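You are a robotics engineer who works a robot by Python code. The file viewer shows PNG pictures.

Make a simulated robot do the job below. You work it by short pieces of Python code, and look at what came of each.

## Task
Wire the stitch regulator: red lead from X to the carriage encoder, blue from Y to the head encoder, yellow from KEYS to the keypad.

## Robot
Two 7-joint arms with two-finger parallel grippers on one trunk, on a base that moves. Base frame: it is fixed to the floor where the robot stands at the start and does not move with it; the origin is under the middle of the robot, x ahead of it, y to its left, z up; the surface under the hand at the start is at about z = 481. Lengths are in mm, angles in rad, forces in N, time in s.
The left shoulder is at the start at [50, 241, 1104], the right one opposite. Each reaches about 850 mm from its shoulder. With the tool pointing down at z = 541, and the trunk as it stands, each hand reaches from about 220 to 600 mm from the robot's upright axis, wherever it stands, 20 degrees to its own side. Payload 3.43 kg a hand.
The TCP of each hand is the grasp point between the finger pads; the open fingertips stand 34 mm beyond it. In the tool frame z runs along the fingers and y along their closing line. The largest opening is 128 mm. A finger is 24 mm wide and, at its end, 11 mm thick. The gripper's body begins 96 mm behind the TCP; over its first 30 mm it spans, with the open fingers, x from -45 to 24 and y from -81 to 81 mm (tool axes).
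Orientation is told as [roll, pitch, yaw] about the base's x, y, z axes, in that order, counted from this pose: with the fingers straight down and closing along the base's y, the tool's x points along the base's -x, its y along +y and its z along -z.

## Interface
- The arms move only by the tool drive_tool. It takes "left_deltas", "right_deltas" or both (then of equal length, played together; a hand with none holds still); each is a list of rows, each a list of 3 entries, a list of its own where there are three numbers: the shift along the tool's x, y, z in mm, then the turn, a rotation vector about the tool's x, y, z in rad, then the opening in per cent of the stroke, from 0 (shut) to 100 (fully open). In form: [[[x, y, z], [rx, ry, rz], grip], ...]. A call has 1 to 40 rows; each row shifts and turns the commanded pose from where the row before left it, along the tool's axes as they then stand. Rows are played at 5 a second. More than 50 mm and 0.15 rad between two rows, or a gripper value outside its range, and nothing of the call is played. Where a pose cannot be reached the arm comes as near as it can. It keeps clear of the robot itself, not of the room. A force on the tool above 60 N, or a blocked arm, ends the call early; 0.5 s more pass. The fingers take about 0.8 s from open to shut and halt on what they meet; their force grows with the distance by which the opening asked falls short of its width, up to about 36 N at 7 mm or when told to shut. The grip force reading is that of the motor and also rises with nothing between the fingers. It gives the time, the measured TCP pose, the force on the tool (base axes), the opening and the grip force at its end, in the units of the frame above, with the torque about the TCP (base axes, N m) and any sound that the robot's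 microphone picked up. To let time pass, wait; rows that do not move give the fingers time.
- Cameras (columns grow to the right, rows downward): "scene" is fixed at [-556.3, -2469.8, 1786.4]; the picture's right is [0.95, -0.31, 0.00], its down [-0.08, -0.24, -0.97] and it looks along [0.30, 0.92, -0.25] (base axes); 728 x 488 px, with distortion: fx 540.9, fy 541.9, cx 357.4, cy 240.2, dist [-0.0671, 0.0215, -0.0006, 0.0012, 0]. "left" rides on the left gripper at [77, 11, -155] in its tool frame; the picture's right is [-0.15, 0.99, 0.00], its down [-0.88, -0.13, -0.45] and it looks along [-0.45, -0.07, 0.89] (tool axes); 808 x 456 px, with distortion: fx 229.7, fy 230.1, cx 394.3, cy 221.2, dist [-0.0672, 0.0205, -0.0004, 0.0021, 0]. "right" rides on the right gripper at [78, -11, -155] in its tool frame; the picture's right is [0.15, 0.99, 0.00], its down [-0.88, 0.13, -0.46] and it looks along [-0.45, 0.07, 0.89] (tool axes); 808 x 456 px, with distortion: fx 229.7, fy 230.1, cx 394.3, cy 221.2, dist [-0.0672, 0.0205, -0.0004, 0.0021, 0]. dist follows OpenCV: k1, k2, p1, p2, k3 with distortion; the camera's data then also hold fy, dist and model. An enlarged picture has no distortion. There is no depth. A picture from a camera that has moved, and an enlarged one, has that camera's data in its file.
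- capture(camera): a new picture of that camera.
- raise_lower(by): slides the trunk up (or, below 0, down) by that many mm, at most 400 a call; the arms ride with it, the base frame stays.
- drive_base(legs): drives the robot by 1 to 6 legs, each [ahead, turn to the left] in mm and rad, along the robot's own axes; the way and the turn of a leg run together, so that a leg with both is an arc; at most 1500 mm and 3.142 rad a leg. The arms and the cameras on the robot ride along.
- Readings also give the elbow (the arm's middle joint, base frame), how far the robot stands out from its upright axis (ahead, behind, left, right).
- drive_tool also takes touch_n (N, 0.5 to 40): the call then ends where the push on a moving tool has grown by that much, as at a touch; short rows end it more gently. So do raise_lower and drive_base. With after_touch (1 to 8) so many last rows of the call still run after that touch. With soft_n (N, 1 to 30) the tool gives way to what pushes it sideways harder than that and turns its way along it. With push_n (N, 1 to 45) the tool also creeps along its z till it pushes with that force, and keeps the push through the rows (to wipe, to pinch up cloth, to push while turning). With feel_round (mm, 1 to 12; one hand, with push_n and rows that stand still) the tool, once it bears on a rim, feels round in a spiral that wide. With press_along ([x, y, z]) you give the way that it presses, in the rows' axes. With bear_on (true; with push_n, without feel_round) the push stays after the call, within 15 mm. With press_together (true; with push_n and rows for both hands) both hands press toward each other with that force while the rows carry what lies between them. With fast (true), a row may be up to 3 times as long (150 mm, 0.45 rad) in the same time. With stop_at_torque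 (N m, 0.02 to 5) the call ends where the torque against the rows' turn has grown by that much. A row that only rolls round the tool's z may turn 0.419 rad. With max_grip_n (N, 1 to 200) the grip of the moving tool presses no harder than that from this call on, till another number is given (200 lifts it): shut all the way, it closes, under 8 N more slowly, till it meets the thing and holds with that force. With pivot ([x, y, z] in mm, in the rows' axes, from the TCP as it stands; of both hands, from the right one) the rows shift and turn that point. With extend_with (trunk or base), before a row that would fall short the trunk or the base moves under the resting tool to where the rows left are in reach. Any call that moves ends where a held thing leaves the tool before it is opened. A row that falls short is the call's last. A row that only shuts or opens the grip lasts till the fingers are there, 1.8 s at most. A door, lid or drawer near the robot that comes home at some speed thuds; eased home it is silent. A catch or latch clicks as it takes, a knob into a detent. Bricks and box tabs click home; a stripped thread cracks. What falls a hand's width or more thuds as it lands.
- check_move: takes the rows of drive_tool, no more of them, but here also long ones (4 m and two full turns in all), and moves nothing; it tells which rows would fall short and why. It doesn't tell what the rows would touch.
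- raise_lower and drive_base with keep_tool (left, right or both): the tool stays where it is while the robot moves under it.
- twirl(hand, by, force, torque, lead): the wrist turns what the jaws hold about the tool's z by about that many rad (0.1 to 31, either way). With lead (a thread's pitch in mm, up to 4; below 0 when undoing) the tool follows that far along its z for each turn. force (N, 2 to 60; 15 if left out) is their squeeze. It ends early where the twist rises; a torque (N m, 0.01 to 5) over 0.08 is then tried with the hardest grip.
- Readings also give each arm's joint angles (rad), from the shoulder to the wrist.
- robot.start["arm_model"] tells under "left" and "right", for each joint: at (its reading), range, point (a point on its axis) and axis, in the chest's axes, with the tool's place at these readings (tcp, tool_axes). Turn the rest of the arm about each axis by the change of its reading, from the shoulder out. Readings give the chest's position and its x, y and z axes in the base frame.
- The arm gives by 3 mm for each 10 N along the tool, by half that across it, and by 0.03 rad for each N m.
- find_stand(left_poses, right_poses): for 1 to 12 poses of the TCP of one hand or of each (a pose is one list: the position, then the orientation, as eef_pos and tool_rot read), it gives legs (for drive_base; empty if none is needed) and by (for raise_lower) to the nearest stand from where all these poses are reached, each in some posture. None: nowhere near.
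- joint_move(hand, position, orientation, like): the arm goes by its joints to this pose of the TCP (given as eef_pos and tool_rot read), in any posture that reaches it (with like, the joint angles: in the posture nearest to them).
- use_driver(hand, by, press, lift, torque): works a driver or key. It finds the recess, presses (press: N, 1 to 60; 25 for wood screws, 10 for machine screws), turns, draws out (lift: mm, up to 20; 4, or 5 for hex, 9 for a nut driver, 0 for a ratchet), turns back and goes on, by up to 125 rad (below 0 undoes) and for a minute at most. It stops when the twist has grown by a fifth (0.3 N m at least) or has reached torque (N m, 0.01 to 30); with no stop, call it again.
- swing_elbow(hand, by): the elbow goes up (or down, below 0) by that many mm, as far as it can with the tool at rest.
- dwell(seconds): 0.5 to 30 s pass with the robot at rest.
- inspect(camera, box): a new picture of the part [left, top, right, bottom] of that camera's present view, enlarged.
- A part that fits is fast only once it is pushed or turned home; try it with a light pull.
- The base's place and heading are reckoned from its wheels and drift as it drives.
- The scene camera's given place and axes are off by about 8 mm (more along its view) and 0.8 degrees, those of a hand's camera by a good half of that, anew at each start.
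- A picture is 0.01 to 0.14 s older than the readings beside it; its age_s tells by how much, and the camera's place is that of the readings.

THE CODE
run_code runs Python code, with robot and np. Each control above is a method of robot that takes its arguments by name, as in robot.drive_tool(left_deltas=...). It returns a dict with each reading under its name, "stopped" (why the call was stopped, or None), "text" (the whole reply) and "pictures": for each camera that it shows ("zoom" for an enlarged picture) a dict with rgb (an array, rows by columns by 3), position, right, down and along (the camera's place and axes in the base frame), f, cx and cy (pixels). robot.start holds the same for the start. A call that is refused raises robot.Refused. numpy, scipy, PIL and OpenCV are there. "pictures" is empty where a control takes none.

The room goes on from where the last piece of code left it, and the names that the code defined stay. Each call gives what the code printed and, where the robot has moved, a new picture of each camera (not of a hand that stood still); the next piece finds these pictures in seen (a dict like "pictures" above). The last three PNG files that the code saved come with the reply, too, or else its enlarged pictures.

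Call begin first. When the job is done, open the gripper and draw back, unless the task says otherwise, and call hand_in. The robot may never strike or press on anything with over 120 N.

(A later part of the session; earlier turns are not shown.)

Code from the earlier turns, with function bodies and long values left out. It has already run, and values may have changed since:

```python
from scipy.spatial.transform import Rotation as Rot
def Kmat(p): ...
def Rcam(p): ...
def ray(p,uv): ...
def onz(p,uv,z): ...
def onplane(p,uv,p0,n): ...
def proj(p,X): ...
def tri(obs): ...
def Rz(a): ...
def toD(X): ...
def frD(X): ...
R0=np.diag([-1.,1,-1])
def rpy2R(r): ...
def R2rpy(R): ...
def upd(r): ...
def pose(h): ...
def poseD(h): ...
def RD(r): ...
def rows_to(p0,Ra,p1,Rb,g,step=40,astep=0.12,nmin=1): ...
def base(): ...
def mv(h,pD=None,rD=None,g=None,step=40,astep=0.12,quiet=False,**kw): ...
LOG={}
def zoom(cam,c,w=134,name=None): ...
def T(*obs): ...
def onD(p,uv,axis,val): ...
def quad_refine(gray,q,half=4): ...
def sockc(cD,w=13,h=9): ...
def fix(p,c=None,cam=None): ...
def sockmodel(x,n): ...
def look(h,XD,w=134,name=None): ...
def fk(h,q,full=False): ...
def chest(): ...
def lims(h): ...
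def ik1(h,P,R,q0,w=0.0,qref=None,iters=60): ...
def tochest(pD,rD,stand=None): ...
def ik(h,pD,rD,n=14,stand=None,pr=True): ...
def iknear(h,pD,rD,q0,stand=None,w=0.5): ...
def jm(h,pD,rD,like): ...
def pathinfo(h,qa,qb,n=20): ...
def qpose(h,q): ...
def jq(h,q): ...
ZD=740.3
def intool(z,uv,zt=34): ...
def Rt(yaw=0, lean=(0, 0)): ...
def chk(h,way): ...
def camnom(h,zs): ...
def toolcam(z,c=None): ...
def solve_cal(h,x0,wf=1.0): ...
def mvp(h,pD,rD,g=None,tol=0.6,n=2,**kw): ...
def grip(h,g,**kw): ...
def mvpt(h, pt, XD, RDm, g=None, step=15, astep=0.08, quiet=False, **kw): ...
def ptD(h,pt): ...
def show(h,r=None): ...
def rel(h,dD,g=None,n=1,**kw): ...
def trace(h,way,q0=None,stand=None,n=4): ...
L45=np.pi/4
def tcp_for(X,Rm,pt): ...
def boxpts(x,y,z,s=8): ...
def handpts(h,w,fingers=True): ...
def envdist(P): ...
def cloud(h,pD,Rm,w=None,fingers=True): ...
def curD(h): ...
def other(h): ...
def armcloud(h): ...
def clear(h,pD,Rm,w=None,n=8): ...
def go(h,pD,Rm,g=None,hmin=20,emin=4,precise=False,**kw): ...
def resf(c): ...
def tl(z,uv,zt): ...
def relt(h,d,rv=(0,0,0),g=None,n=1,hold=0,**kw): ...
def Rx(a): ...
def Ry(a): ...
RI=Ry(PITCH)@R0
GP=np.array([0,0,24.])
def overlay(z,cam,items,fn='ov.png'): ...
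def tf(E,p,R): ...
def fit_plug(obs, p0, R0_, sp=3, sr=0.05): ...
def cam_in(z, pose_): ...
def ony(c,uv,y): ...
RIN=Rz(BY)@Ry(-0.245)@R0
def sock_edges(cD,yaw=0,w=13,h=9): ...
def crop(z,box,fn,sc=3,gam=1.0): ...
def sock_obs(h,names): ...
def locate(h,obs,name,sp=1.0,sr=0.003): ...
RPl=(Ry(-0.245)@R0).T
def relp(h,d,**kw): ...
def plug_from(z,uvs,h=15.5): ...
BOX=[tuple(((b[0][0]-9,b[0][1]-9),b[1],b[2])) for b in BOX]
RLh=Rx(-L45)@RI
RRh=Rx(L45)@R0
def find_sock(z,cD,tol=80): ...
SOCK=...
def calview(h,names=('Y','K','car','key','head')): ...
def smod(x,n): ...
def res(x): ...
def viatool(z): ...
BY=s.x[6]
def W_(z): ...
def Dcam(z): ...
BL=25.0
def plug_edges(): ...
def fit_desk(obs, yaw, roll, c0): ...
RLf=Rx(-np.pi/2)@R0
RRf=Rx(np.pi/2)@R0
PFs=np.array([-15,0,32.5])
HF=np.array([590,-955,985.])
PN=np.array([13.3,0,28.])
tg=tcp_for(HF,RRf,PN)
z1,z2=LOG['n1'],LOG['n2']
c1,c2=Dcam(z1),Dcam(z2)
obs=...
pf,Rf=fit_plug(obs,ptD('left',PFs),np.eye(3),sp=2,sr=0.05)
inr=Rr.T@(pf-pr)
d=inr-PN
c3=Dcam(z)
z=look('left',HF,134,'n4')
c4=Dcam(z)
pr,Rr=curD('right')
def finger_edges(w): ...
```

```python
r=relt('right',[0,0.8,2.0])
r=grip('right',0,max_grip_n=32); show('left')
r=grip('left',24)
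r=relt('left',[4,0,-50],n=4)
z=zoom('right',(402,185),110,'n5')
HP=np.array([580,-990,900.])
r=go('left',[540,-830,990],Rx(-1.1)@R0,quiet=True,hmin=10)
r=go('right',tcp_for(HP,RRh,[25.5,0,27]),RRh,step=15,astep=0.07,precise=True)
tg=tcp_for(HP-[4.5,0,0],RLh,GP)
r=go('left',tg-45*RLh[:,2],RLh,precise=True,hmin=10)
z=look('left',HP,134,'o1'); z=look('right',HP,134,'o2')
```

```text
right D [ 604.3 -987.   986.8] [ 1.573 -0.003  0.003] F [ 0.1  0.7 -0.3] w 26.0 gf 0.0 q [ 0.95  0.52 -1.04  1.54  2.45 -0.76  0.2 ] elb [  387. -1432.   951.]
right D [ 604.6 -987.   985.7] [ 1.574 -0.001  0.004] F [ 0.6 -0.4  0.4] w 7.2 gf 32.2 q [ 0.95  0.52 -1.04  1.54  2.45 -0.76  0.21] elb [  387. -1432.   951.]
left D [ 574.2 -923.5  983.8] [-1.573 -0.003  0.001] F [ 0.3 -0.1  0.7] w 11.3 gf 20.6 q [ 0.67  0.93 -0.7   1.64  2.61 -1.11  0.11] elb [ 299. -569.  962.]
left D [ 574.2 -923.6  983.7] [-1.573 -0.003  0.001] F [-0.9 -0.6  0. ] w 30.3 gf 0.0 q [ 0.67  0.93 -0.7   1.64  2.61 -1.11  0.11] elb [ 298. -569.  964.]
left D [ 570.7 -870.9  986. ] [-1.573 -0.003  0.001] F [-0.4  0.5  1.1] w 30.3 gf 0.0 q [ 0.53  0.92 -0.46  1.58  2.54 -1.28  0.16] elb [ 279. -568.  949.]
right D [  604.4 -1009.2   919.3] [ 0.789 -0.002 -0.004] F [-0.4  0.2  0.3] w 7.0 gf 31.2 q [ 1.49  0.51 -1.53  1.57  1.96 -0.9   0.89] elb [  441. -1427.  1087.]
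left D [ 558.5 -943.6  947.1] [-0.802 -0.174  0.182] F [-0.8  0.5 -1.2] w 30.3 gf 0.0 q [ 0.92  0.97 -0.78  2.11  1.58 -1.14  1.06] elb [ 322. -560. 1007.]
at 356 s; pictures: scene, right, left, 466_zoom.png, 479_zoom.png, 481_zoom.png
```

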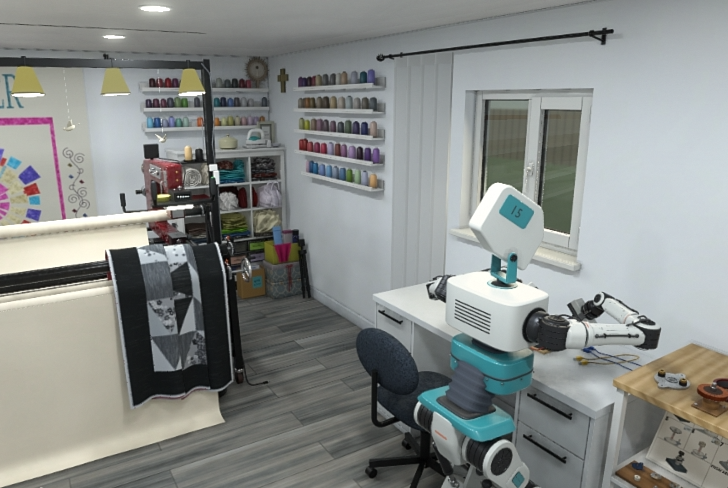

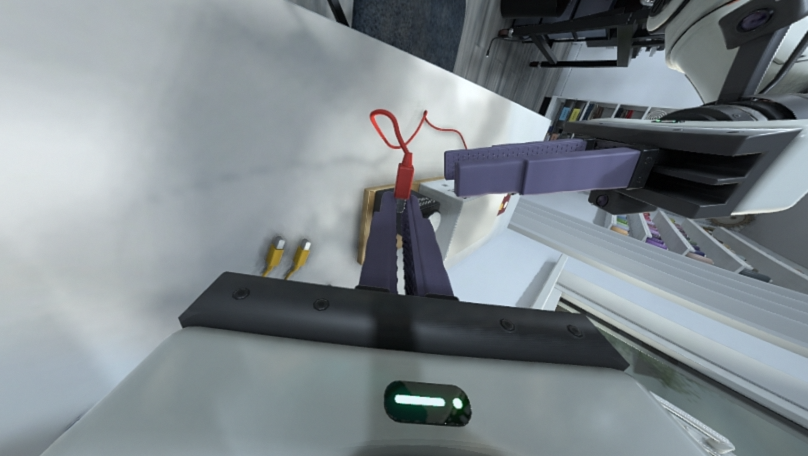

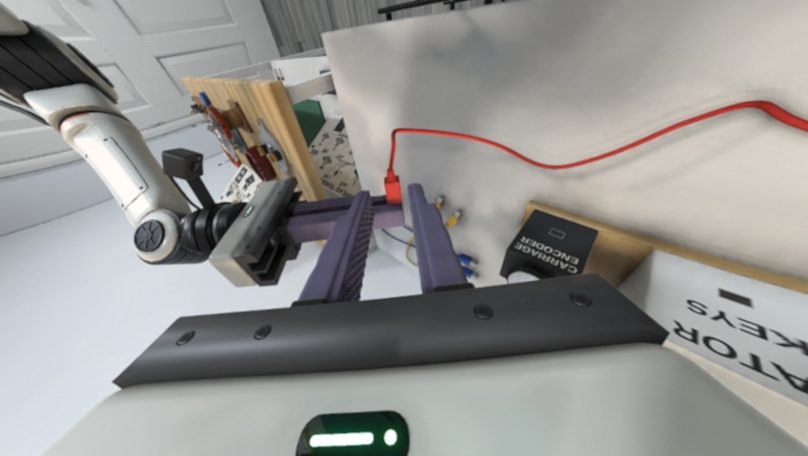

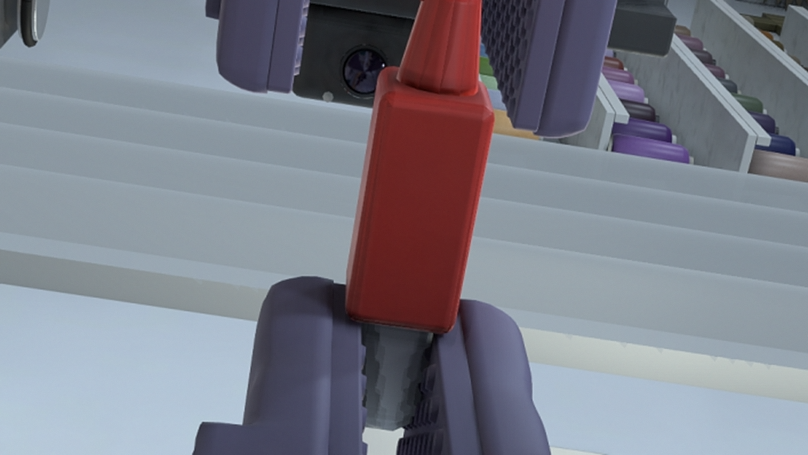

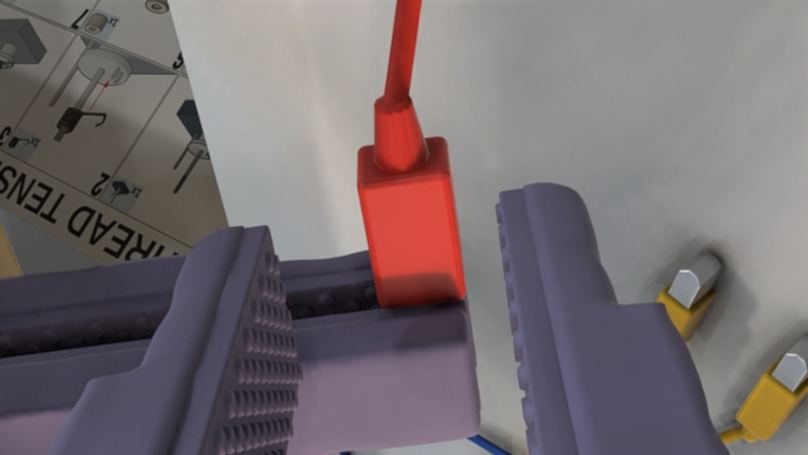

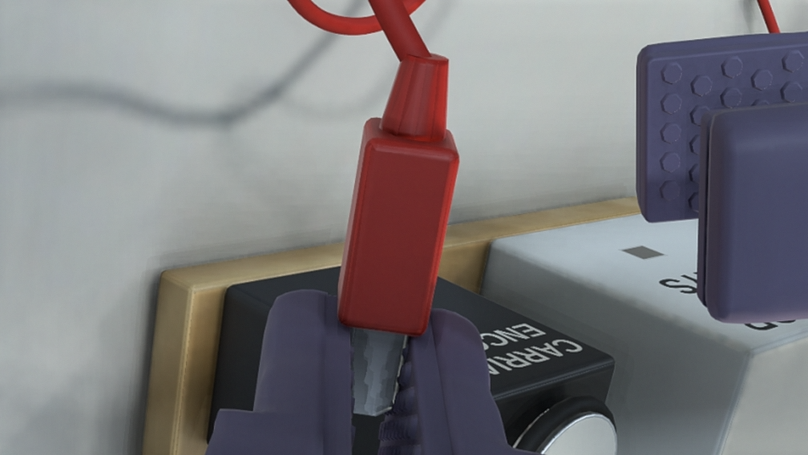

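```python
BL=24.0
z1,z2=LOG['o1'],LOG['o2']; c1,c2=Dcam(z1),Dcam(z2)
obs=[(c1,(-BL,-8,6),(360,186)),(c1,(-BL,8,6),(451,173)),(c1,(0,-8,6),(379,308)),(c1,(0,8,6),(467,298)),(c1,(-BL,-8,-6),(358,147)),(c1,(-BL,8,-6),(446,136)),
     (c2,(-BL,-8,-6),(363,141)),(c2,(-BL,-8,6),(460,153)),(c2,(0,-8,-6),(337,324)),(c2,(0,-8,6),(427,337))]
pf,Rf=fit_plug(obs,ptD('right',[13.3,0,27]),Rx(-L45),sp=2,sr=0.05)
PFW=np.array([-17.3,0,28.3])
pl,Rl=curD('left'); inl=Rl.T@(pf-pl); d=inl-PFW; print('in left',inl,'move',d,'rot',Rot.from_matrix(RI@Rl.T@Rf).as_rotvec())
overlay(z1,c1,[(tf(plug_edges(),pf,Rf),'yellow')])
r=relt('left',[d[0],d[1],0])
r=relt('left',[0,0,d[2]],n=15,touch_n=3)
z=look('left',HP,134,'o3'); c=toolcam(z); overlay(z,c,[(tf(plug_edges(),PFW,RI.T),'yellow')],'ov2.png')
```

```text
fit d [ 0.121  0.395 -0.685 -0.023 -0.015 -0.038] res [-4.7 -0.4  5.5  0.4 -4.6 -0.3  1.7 -1.4 -4.2 -0.   4.9 -0.7  2.   3.8 -2.8  4.2  1.9 -2.2 -0.7 -4.4]
in left [-15.244   0.988  72.842] move [ 2.056  0.988 44.542] rot [-0.022 -0.014 -0.041]
left D [ 556.8 -942.8  946.1] [-0.802 -0.174  0.184] F [ 0.5  1.2 -0.6] w 30.3 gf 0.1 q [ 0.91  0.98 -0.78  2.11  1.57 -1.14  1.06] elb [ 322. -562. 1007.]
left D [ 566.8 -973.9  916.8] [-0.798 -0.181  0.173] F [-0.2  0.1 -0.2] w 30.3 gf 0.0 q [ 0.9   0.87 -0.86  2.07  1.45 -1.11  1.08] elb [ 336. -578.  987.]
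at 360 s; pictures: scene, left, ov.png, ov2.png
```

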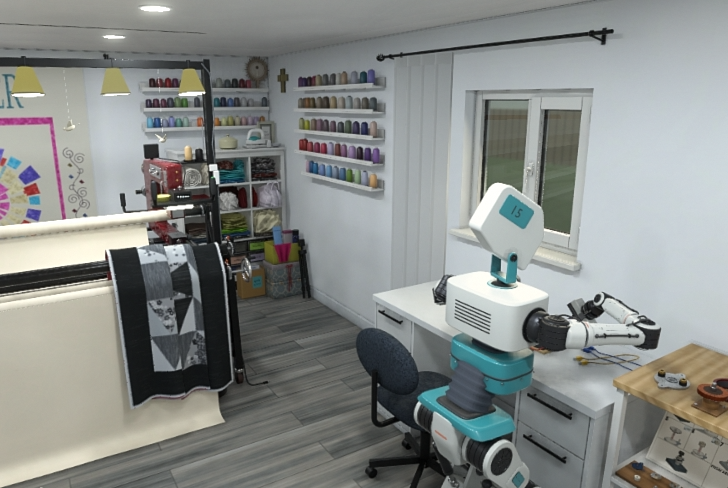

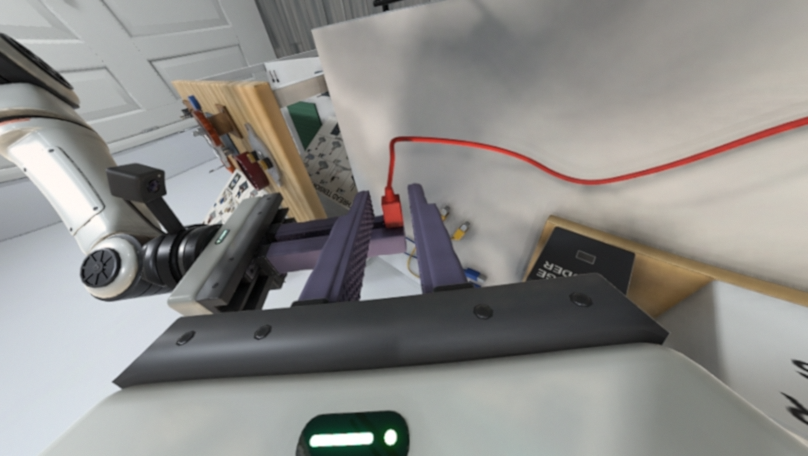

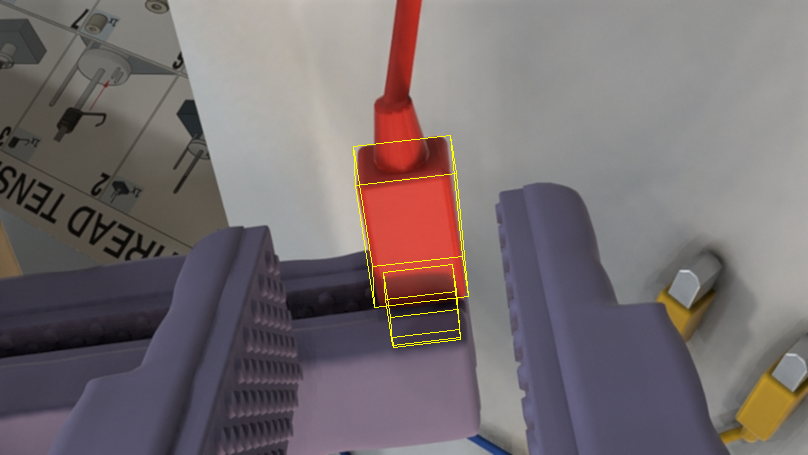

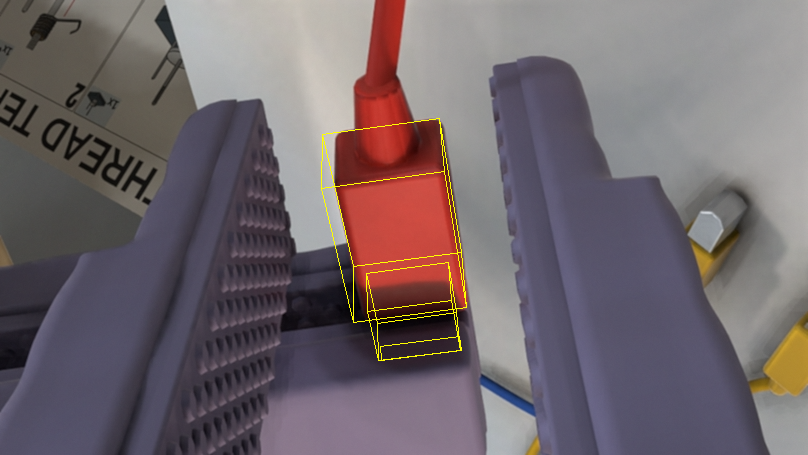

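```python
BW=7.5
def plug_edges():
    E=[]
    def box(x0,x1,y,z):
        V=np.array([[a,b,c] for a in(x0,x1) for b in(-y,y) for c in(-z,z)],float)
        for i in range(8):
            for j in range(i+1,8):
                if (V[i]!=V[j]).sum()==1: E.append((V[i],V[j]))
    box(-BL,0,BW,6); box(0,9.7,6,4); box(12,12.01,6,1.6)
    return E
BODY=np.array([[a,b,c] for a in(-BL,0) for b in(-BW,BW) for c in(-6,6)],float)
r=relt('left',[0,0.5,0])
r=grip('left',0,max_grip_n=200); show('right')
r=grip('right',22)
r=relt('right',[-8,0,-22],n=3,hold=2)
z=look('right',HP+[10,0,0],110,'o4'); z=zoom('left',(392,215),110,'o5')
def camin(z,h):
    c=Dcam(z); p,R=curD(h); q=dict(c); q['position']=R.T@(c['position']-p); q['right'],q['down'],q['along']=Rcam(c)@R; return q
c4=camin(LOG['o4'],'left'); c5=toolcam(LOG['o5'])
def fingbox(w):
    return [(np.array([a,y,34.]),np.array([a,y,-20.])) for a in(-12,12) for y in(-w/2-1,-w/2-11)]+[(np.array([-12,y,34.]),np.array([12,y,34.])) for y in(-w/2-1,-w/2-11)]
overlay(LOG['o4'],c4,[(tf(plug_edges(),PFW,RI.T),'yellow'),(fingbox(14),'cyan')],'ov.png')
overlay(LOG['o5'],c5,[(tf(plug_edges(),PFW,RI.T),'yellow')],'ov2.png')
```

```text
left D [ 567.9 -972.4  915.2] [-0.798 -0.183  0.173] F [ 0.5 -0.1 -0.6] w 30.3 gf 0.0 q [ 0.89  0.87 -0.86  2.06  1.45 -1.11  1.08] elb [ 336. -578.  987.]
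left D [ 568.  -972.6  915.3] [-0.798 -0.183  0.173] F [ 0.1 -0.9 -1. ] w 14.0 gf 35.5 q [ 0.89  0.87 -0.86  2.06  1.45 -1.11  1.08] elb [ 336. -580.  984.]
right D [  604.6 -1009.5   918.8] [ 0.787 -0.003 -0.002] F [-0.8  0.6 -0.1] w 7.0 gf 31.5 q [ 1.49  0.51 -1.53  1.57  1.96 -0.9   0.89] elb [  440. -1427.  1089.]
right D [  604.6 -1009.5   918.8] [ 0.787 -0.003 -0.002] F [-0.4 -0.1  0.6] w 27.9 gf 0.1 q [ 1.49  0.51 -1.53  1.57  1.96 -0.9   0.89] elb [  440. -1427.  1089.]
right D [  611.8 -1023.9   934.9] [ 0.787 -0.003 -0.002] F [-0.7  0.3 -0.2] w 27.9 gf 0.1 q [ 1.5   0.54 -1.5   1.56  1.99 -0.96  0.86] elb [  434. -1434.  1094.]
at 363 s; pictures: scene, right, left, ov.png, ov2.png
```

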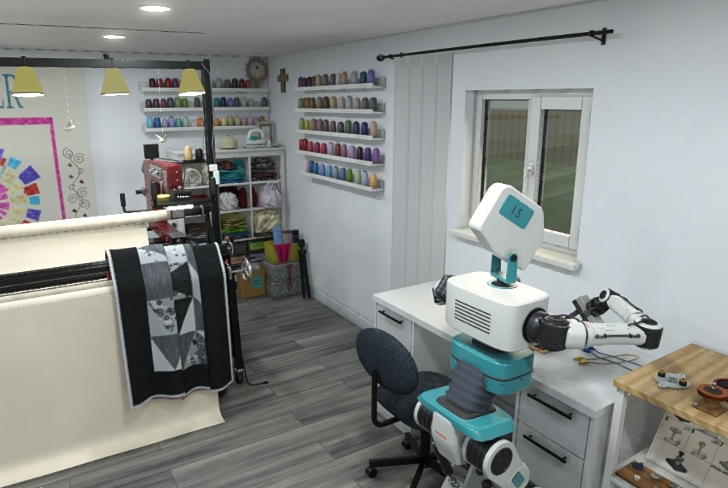

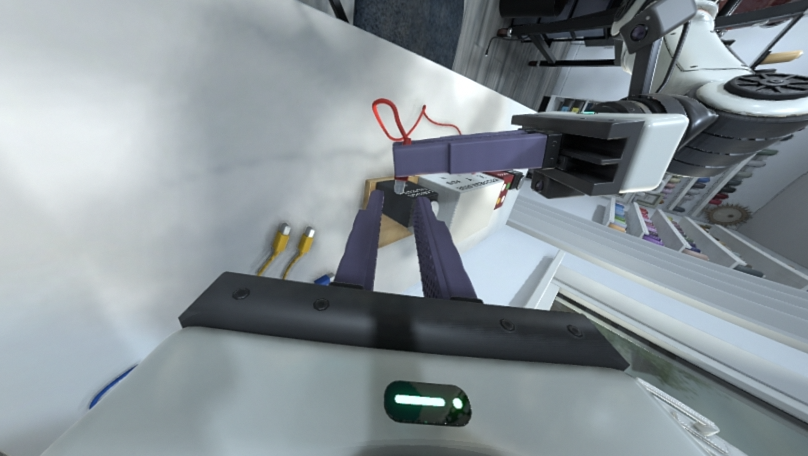

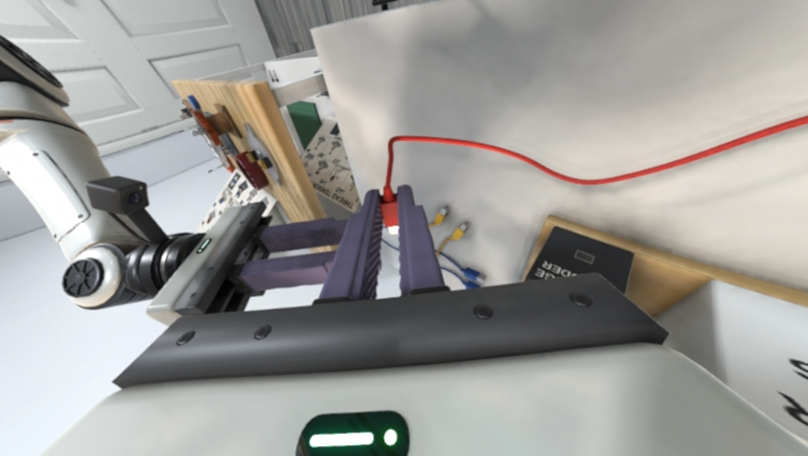

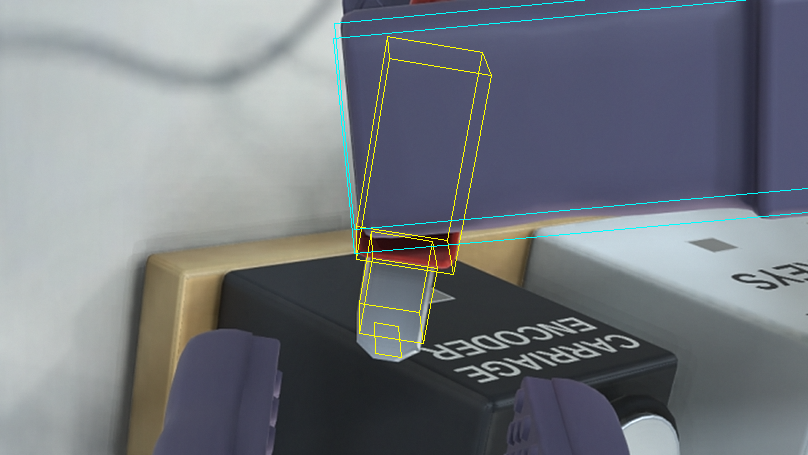

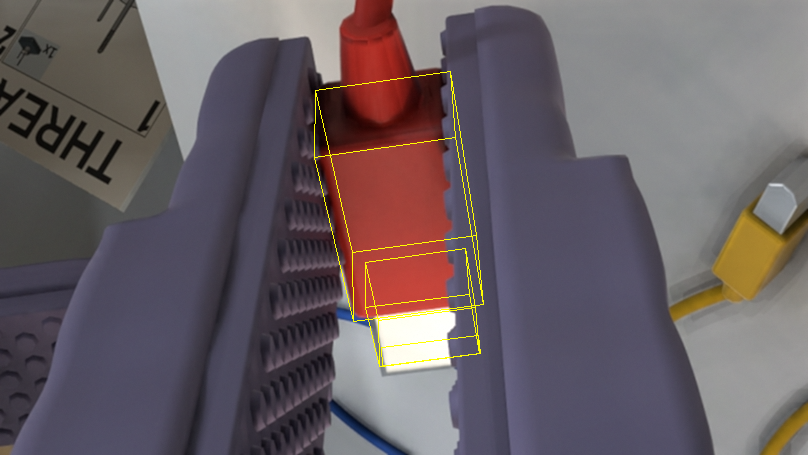

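```python
PF=np.array([-17.3,0.1,29.0]); PP=-0.25
r=relt('right',[-10,0,-50],n=2)
r=go('right',[600,-1170,1010],Rx(0.4)@R0,quiet=True)
def sock_obs(h,names):
    p=robot.capture(camera=h)['pictures'][h]; obs=[]
    for n in names:
        uv=proj(fix(p,cam=h),frD(SOCK[n]))[0]
        if not(40<uv[0]<770 and 25<uv[1]<300): print('out',n); continue
        z=zoom(h,uv,134); q=find_sock(W_(z),SOCK[n],tol=30)
        if q is None: print('no',n); continue
        for m,u in zip(sockc(SOCK[n],12.94,8.92),q): obs.append((toolcam(z),m,u))
    return obs
def approach(name,others,h='left'):
    global RPl,RIN
    RIN=Rz(BY)@Ry(PP)@R0; RPl=(Ry(PP)@R0).T
    r=go(h,tcp_for(SOCK[name]-[24.5,0,0],RIN,PF),RIN,step=8,precise=True)
    return measure(name,others,h)
def measure(name,others,h='left'):
    St=locate(h,sock_obs(h,others),name); d=RPl.T@(St-PF); print('socket in plug frame',d)
    z=zoom(h,(393,240),90,'ins'); c=toolcam(z); p,R=curD(h)
    V=[St+R.T@Rz(BY)@np.array([0,a*6.5,b*4.5]) for a,b in[(1,1),(-1,1),(-1,-1),(1,-1)]]
    overlay(z,c,[([(V[i],V[(i+1)%4]) for i in range(4)],'lime'),(tf(plug_edges()[12:],PF,RPl),'blue')])
    return d
RIN=Rz(BY)@Ry(PP)@R0
r=go('left',tcp_for([605,-870,820],RIN,PF),RIN,step=15,astep=0.07,quiet=True)
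d=approach('car',['K','Y'])
```

```text
right D [  623.  -1060.8   969. ] [ 0.787 -0.003 -0.002] F [0.2 0.3 0.4] w 27.9 gf 0.0 q [ 1.56  0.61 -1.47  1.54  2.07 -1.05  0.8 ] elb [  425. -1453.  1108.]
left D [ 603.5 -855.3  813.9] [ 0.    -0.251 -0.003] F [-0.5 -0.4 -0.2] w 14.0 gf 36.1 q [ 1.09  0.77 -1.18  1.89  1.05 -1.59  1.02] elb [ 379. -608. 1008.]
shift D [-0.628 -0.785 -0.349] rot [0.    0.    0.001] rms 0.22924005916384216
socket in plug frame [24.813  0.526 -0.821]
at 372 s; pictures: scene, right, left, ov.png
```

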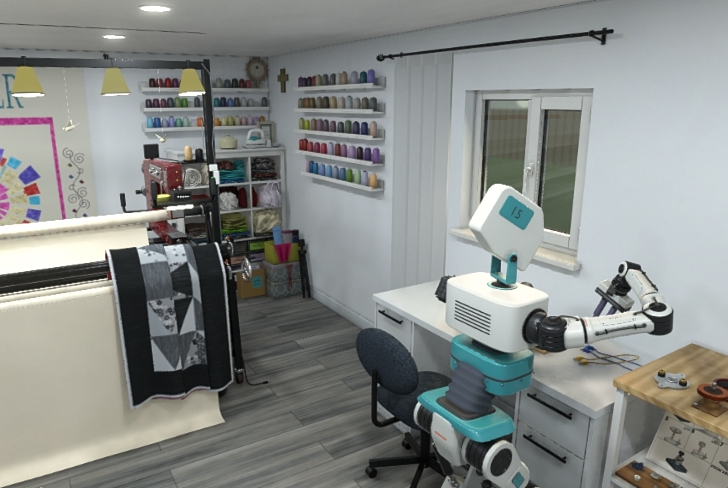

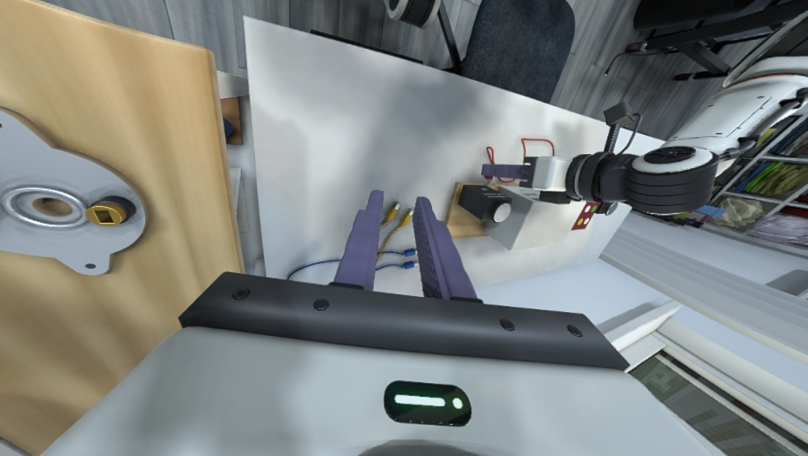

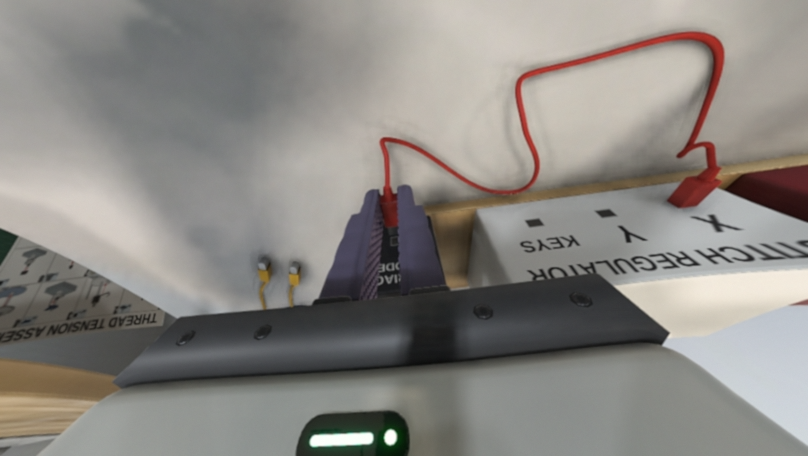

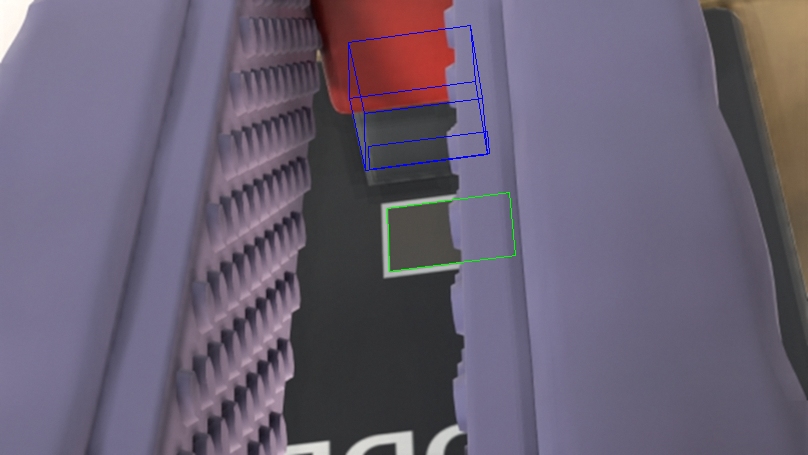

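```python
def Fu(r,h='left'): return toD(r[h+'_mean force'] if h+'_mean force' in r else r[h+'_wrist_force'])
def feed(d,h='left'):
    r=relp(h,[d[0]-16,d[1],d[2]],n=4,hold=2)
    r=relp(h,[9.5,0,0],n=14,touch_n=5)
    zoom(h,(393,232),110,'ins2'); return r
def seat(h='left'):
    snap=False
    for i in range(7):
        r=relp(h,[2.0,0,0],n=3,hold=3,touch_n=12)
        if 'snap' in r['text'] or 'click' in r['text']: snap=True; break
        if r['stopped'] or Fu(r,h)[0]<-16: break
    zoom(h,(393,232),110,'ins3'); return snap
r=feed(d)
```

```text
left D [ 612.4 -854.8  815.9] [ 0.    -0.253 -0.004] F [-0.2 -0.9  0. ] w 14.0 gf 36.3 q [ 1.1   0.75 -1.18  1.86  1.05 -1.58  1.  ] elb [ 383. -613. 1005.]
   front [ 636.365 -854.792  792.154] mean F [-0.042 -0.082  0.04 ]
left D [ 621.7 -853.7  813.9] [-0.    -0.249 -0.004] F [-3.6 -0.3 -0.3] w 14.0 gf 35.5 q [ 1.11  0.74 -1.18  1.82  1.05 -1.58  0.97] elb [ 383. -616. 1006.]
   front [ 645.64  -853.691  790.058] mean F None
at 376 s; pictures: scene, left, 511_zoom.png
```

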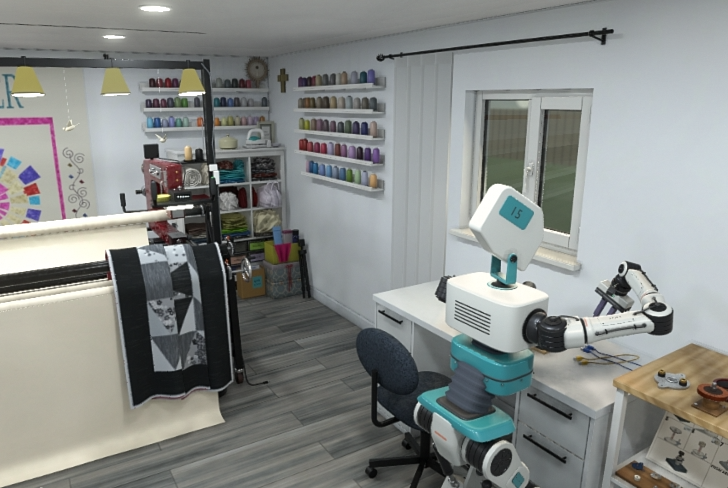

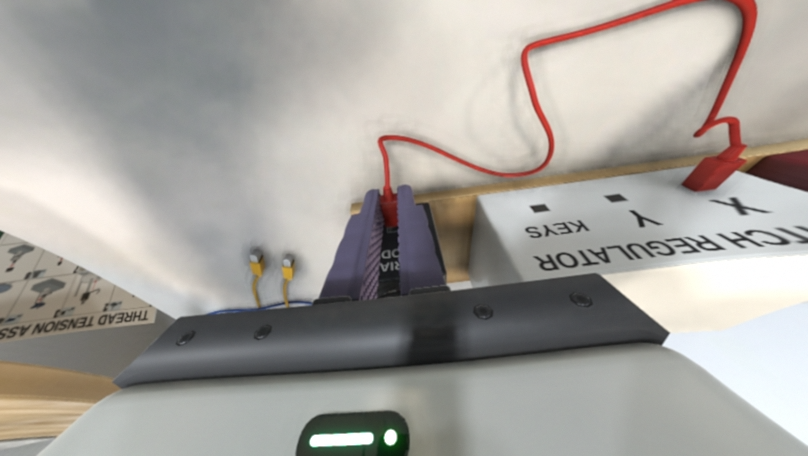

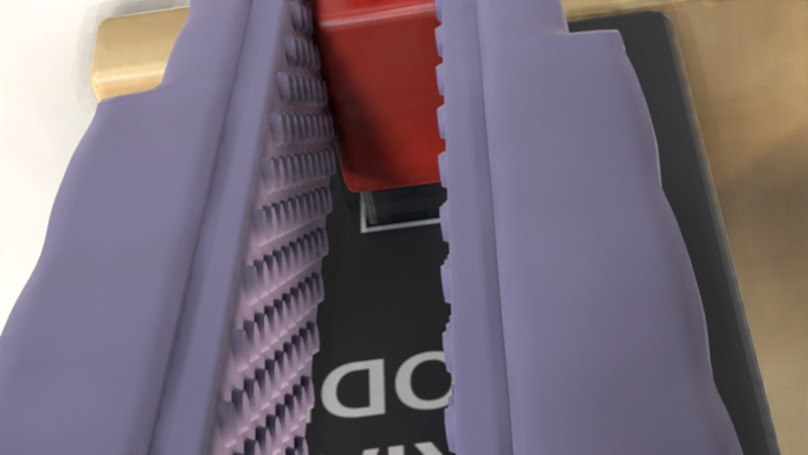

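```python
print(seat())
```

```text
left D [ 623.4 -853.6  814.2] [ 0.001 -0.246 -0.006] F [-4.6  0.2  1. ] w 14.0 gf 35.9 q [ 1.11  0.73 -1.18  1.81  1.05 -1.58  0.97] elb [ 386. -614. 1003.]
   front [ 647.242 -853.624  790.286] mean F [-4.979  0.475  0.38 ]
left D [ 622.4 -853.9  815. ] [ 0.    -0.242 -0.005] F [-7.6  0.6  0.8] w 14.0 gf 36.1 q [ 1.11  0.73 -1.18  1.8   1.06 -1.58  0.96] elb [ 385. -616. 1008.]
   front [ 646.15  -853.888  790.991] mean F [-8.039 -0.142  0.9  ]
left D [ 624.6 -853.2  814.2] [ 0.    -0.24  -0.007] F [-11.1   0.1   0.9] w 14.0 gf 35.9 q [ 1.11  0.73 -1.17  1.79  1.06 -1.58  0.96] elb [ 390. -616. 1006.]
   front [ 648.338 -853.272  790.143] mean F [-10.273   0.526   1.25 ]
left D [ 627.8 -853.9  815.4] [ 0.001 -0.242 -0.005] F [-8.1 -0.1  0.9] w 14.0 gf 36.2 q [ 1.11  0.72 -1.18  1.78  1.06 -1.58  0.96] elb [ 391. -618. 1004.]
   front [ 651.51  -853.896  791.391] mean F [-8.16   0.633  0.77 ]
left D [ 628.4 -853.7  815. ] [ 0.    -0.242 -0.005] F [-8.6  0.3  1.1] w 14.0 gf 36.1 q [ 1.12  0.72 -1.17  1.78  1.06 -1.58  0.95] elb [ 389. -619. 1006.]
   > heard: snap
   front [ 652.191 -853.687  790.991] mean F [-8.186  0.01   1.11 ]
True
at 383 s; pictures: scene, left, 518_zoom.png
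```

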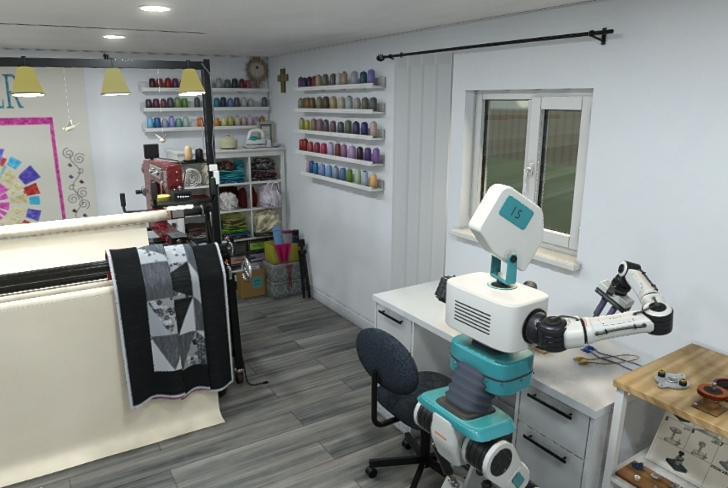

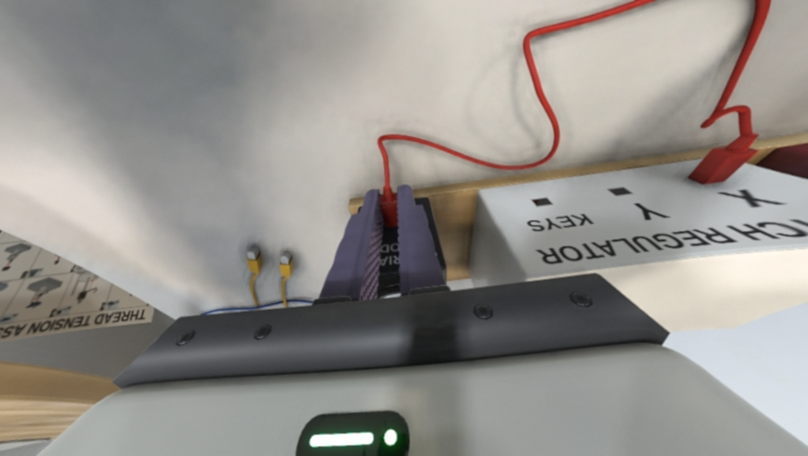

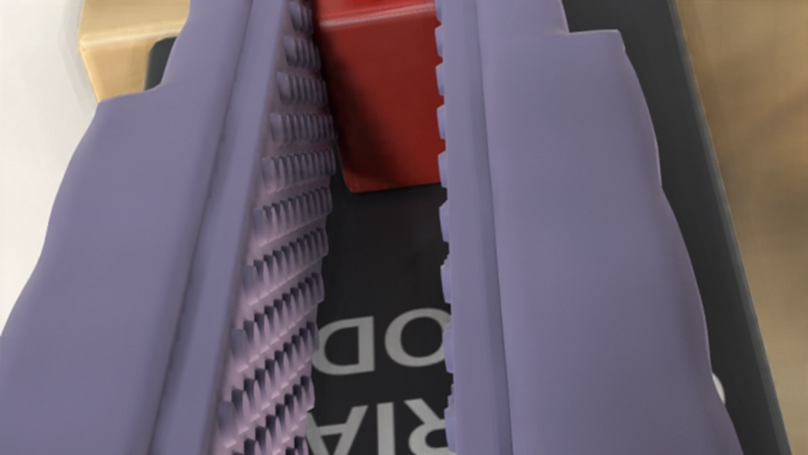

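```python
def finish(h='left'):
    def step(dx,n=1):
        r=upd(robot.drive_tool(**{h+'_deltas':[[[float(a) for a in RPl@np.array([dx/n,0,0])],[0,0,0],0]]*n+[[[0,0,0],[0,0,0],0]]*3}))
        print('  %+.1f'%dx,ptD(h,PF).round(1),Fu(r,h).round(1),[l for l in r['text'].split('\n') if 'heard' in l]); return Fu(r,h)[0]
    f=step(1.5,2); f=step(max(-4.5,f/2.6),4)
    for i in range(5):
        if f>2.3: break
        f=step(-0.9)
    step(f/2.6+0.3)
    grip(h,22); relt(h,[0,0,-60],n=4)
finish()
r=go('left',[560,-760,930],Ry(-0.3)@R0,quiet=True)
r=go('right',[760,-1080,900],Ry(-0.55)@R0,g=100)
upd(robot.dwell(seconds=0.5))
z=look('right',[820,-1060,745],260,'p1')
```

```text
+1.5 [ 652.3 -853.8  790.9] [-13.8   1.4   3.8] []
  -4.5 [ 652.3 -853.8  791. ] [-3.2 -0.5  0.5] []
  -0.9 [ 652.3 -853.8  790.9] [-0.6 -0.5 -0.3] []
  -0.9 [ 652.2 -853.8  790.9] [ 2.5 -0.3 -0. ] []
  +1.3 [ 652.2 -853.7  791. ] [ 0.6 -0.2  0.4] []
left D [ 628.4 -854.   814.9] [ 0.002 -0.247 -0.005] F [ 0.4 -0.2 -0.1] w 28.7 gf 0.1 q [ 1.11  0.72 -1.17  1.78  1.05 -1.58  0.96] elb [ 387. -617. 1006.]
left D [ 615.4 -854.5  872.3] [ 0.001 -0.25  -0.004] F [ 0.   0.1 -0.1] w 28.7 gf 0.0 q [ 1.22  0.75 -1.13  1.87  1.16 -1.7   1.  ] elb [ 395. -613. 1030.]
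right D [  758.7 -1076.8   901.6] [ 0.001 -0.544  0.007] F [-0.6  0.4 -0.2] w 128.3 gf 0.0 q [ 1.74  0.16 -1.86  1.24  1.31 -1.13  1.18] elb [  466. -1321.  1158.]
at 394 s; pictures: scene, right, left, 531_zoom.png
```

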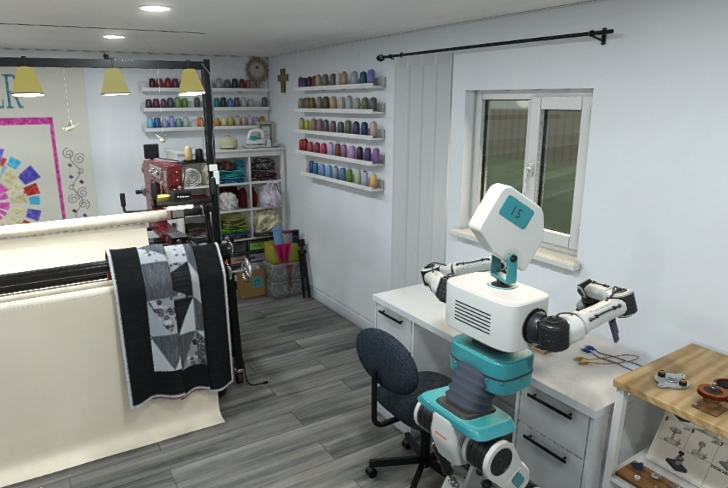

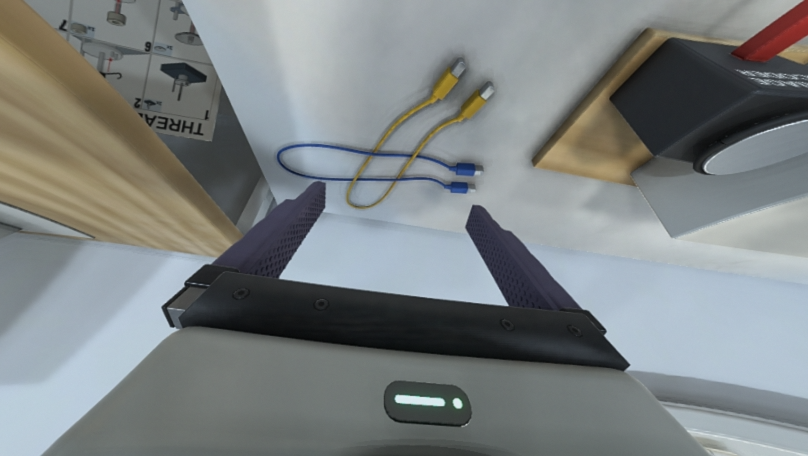

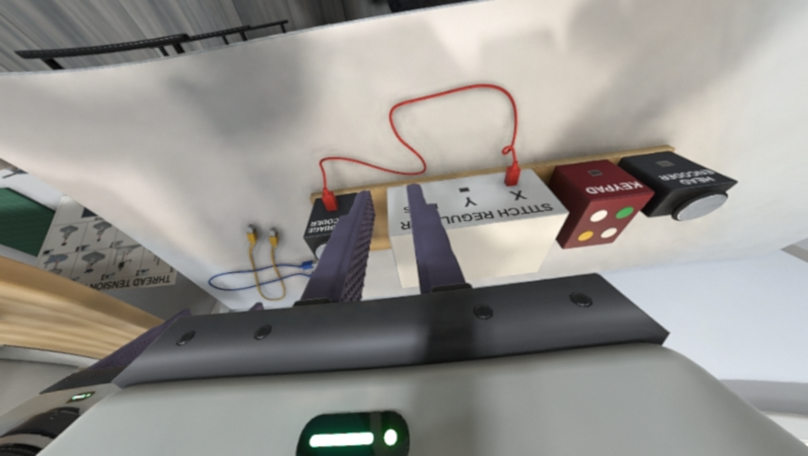

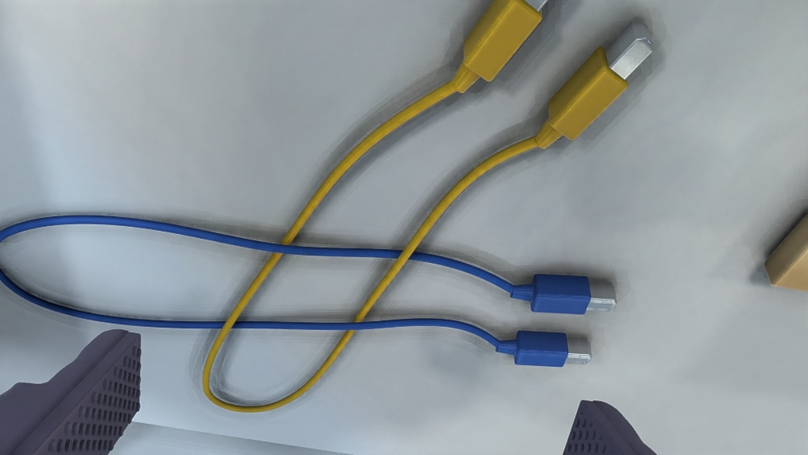

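```python
c=Dcam(LOG['p1'])
def onh(c,uv,h): return onz(c,uv,ZD+h)
for n,uv,h in [('B1 rear',(532,303),15),('B1 front',(590,306),15),('B2 rear',(515,357),15),('B2 front',(567,359),15),('Y1 rear',(562,132),15),('Y1 front',(618,76),15),('Y2 rear',(480,72),15),('x1',(283,249),3),('x2',(405,255),3),('x3',(230,325),3),('x4',(355,325),3),('yloop',(245,411),2),('bloop',(0,255),2),('board BR',(770,268),12)]:
    print(n,onh(c,uv,h).round())
z=look('right',[860,-960,748],110,'p2')
for lean in(0.35,0.45,0.55,0.65):
    for u in(842,880):
        Rg=Ry(-lean)@Rz(1.57)@R0; P,R,cc,Rc=tochest(tcp_for([u,-962,748],Rg,[0,0,33]),Rg)
        w=P-236*R[:,2]; print(lean,u,round(np.linalg.norm(w-[50,241,0])))
P,R,pts,ax=fk('left',[1.5,0.5,0,0.05,0,0,0],True); print(np.linalg.norm(pts[5]-pts[1]))
```

```text
B1 rear [ 835. -993.  755.]
B1 front [ 831. -967.  755.]
B2 rear [ 875. -988.  755.]
B2 front [ 870. -961.  755.]
Y1 rear [  751. -1015.   755.]
Y1 front [  728. -1005.   755.]
Y2 rear [  735. -1050.   755.]
x1 [  839. -1113.   743.]
x2 [  830. -1056.   743.]
x3 [  898. -1138.   743.]
x4 [  883. -1072.   743.]
yloop [  980. -1129.   742.]
bloop [  873. -1253.   742.]
board BR [ 796. -901.  752.]
0.35 842 615
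0.35 880 651
0.45 842 593
0.45 880 629
0.55 842 574
0.55 880 609
0.65 842 557
0.65 880 592
610.8603541926196
at 394 s; pictures: 534_zoom.png
```

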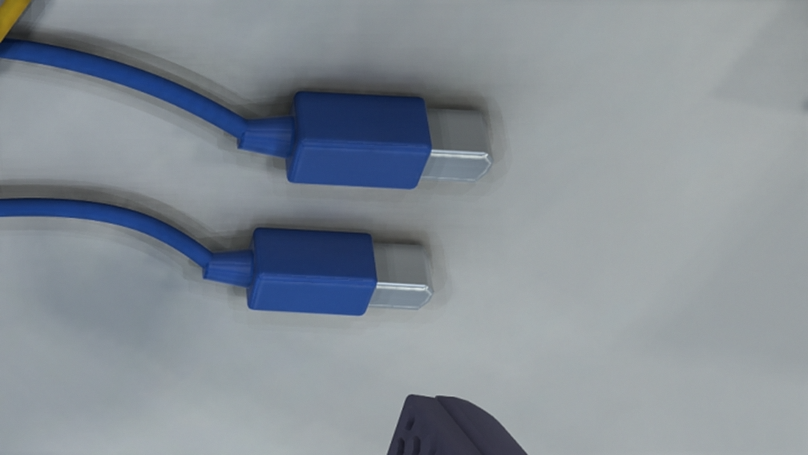

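```python
r=go('right',[580,-1230,1020],Ry(-0.3)@R0,g=20,quiet=True)
z=LOG['p2']
def stand_obs(z,pts): return [(z,m,uv) for m,uv in pts]
# standing plug: roll 90 deg => plug +Y is up, +Z is the plug's right side
pB1,RB1,e1=fit_desk(stand_obs(z,[((-BL,BW,6),(286,182)),((0,BW,6),(419,189)),((0,BW,-6),(433,148)),((-BL,BW,-6),(297,141)),((-BL,-BW,-6),(296,91)),((0,-BW,-6),(424,97))]),1.6,1.57,[830,-966,748])
pB2,RB2,e2=fit_desk(stand_obs(z,[((-BL,BW,6),(246,310)),((0,BW,6),(366,316)),((0,BW,-6),(378,279)),((-BL,BW,-6),(254,274)),((-BL,-BW,-6),(254,227)),((0,-BW,-6),(371,233))]),1.6,1.57,[870,-960,748])
BOX[0]=((643,800),(-903,-345),(700,756)); BOX[1]=((652,795),(-775,-555),(700,858)); BOX[3]=((652,730),(-888,-820),(700,868))
Rg=Rz(e1[0])@Rx(-0.42)@R0; cg=pB1+RB1@[-13,0,0]; tg=tcp_for(cg,Rg,[0,0,35]); print(tg,Rg[:,2],cloud('left',tg,Rg,22)[:,2].min())
trace('left',[([560,-760,930],Ry(-0.3)@R0),([680,-960,900],Rz(1.0)@Rx(-0.3)@R0),(tg-35*Rg[:,2],Rg),(tg,Rg)])
r=go('left',[620,-960,930],Rz(0.9)@Rx(-0.3)@R0,g=17,quiet=True)
r=go('left',[750,-985,880],Rg,quiet=True)
r=go('left',tg-30*Rg[:,2],Rg,precise=True)
z=look('left',cg,134,'q1'); overlay(z,Dcam(z),[(tf(plug_edges(),pB1,RB1),'yellow'),(tf(plug_edges(),pB2,RB2),'yellow')],'ov2.png')
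```

```text
front [ 830.587 -968.444  749.812] yaw,pitch,roll [ 1.795 -0.067  1.505] res [ 4.  4. -4.  3. -5. -2.  2. -1.  3. -2. -0. -3.]
front [ 869.502 -962.734  749.994] yaw,pitch,roll [ 1.807 -0.064  1.462] res [ 4.  3. -3.  3. -5. -1.  3. -1.  2. -1. -1. -3.]
[ 819.556 -984.263  780.904] [ 0.398  0.091 -0.913] 740.8878948563207
left [ 560. -760.  930.] [ 0.  -0.3  0. ] q [ 1.57  1.18 -1.39  2.12  1.42 -1.55  0.94] err 0.0 elb [ 303. -530. 1108.]
left [ 680. -960.  900.] [-0.3  0.   1. ] q [ 1.56  0.5  -1.49  1.51  1.43 -1.38  2.03] err 0.0 elb [ 447. -678. 1102.]
left [ 806. -987.  813.] [-0.42  0.    1.79] q [ 1.28 -0.04 -1.13  0.69  0.71 -1.35  2.48] err 0.0 elb [ 463. -840. 1024.]
left [ 820. -984.  781.] [-0.42  0.    1.79] q [ 1.29 -0.14 -1.16  0.42  0.75 -1.2   2.39] err 0.0 elb [ 459. -870. 1028.]
left D [ 807.8 -986.9  807.9] [-0.423  0.003  1.79 ] F [-1.  -0.4  0.2] w 21.8 gf 0.2 q [ 1.29 -0.04 -1.16  0.67  0.74 -1.33  2.48] elb [ 460. -837. 1022.]
at 402 s; pictures: scene, right, left, ov.png, ov2.png
```

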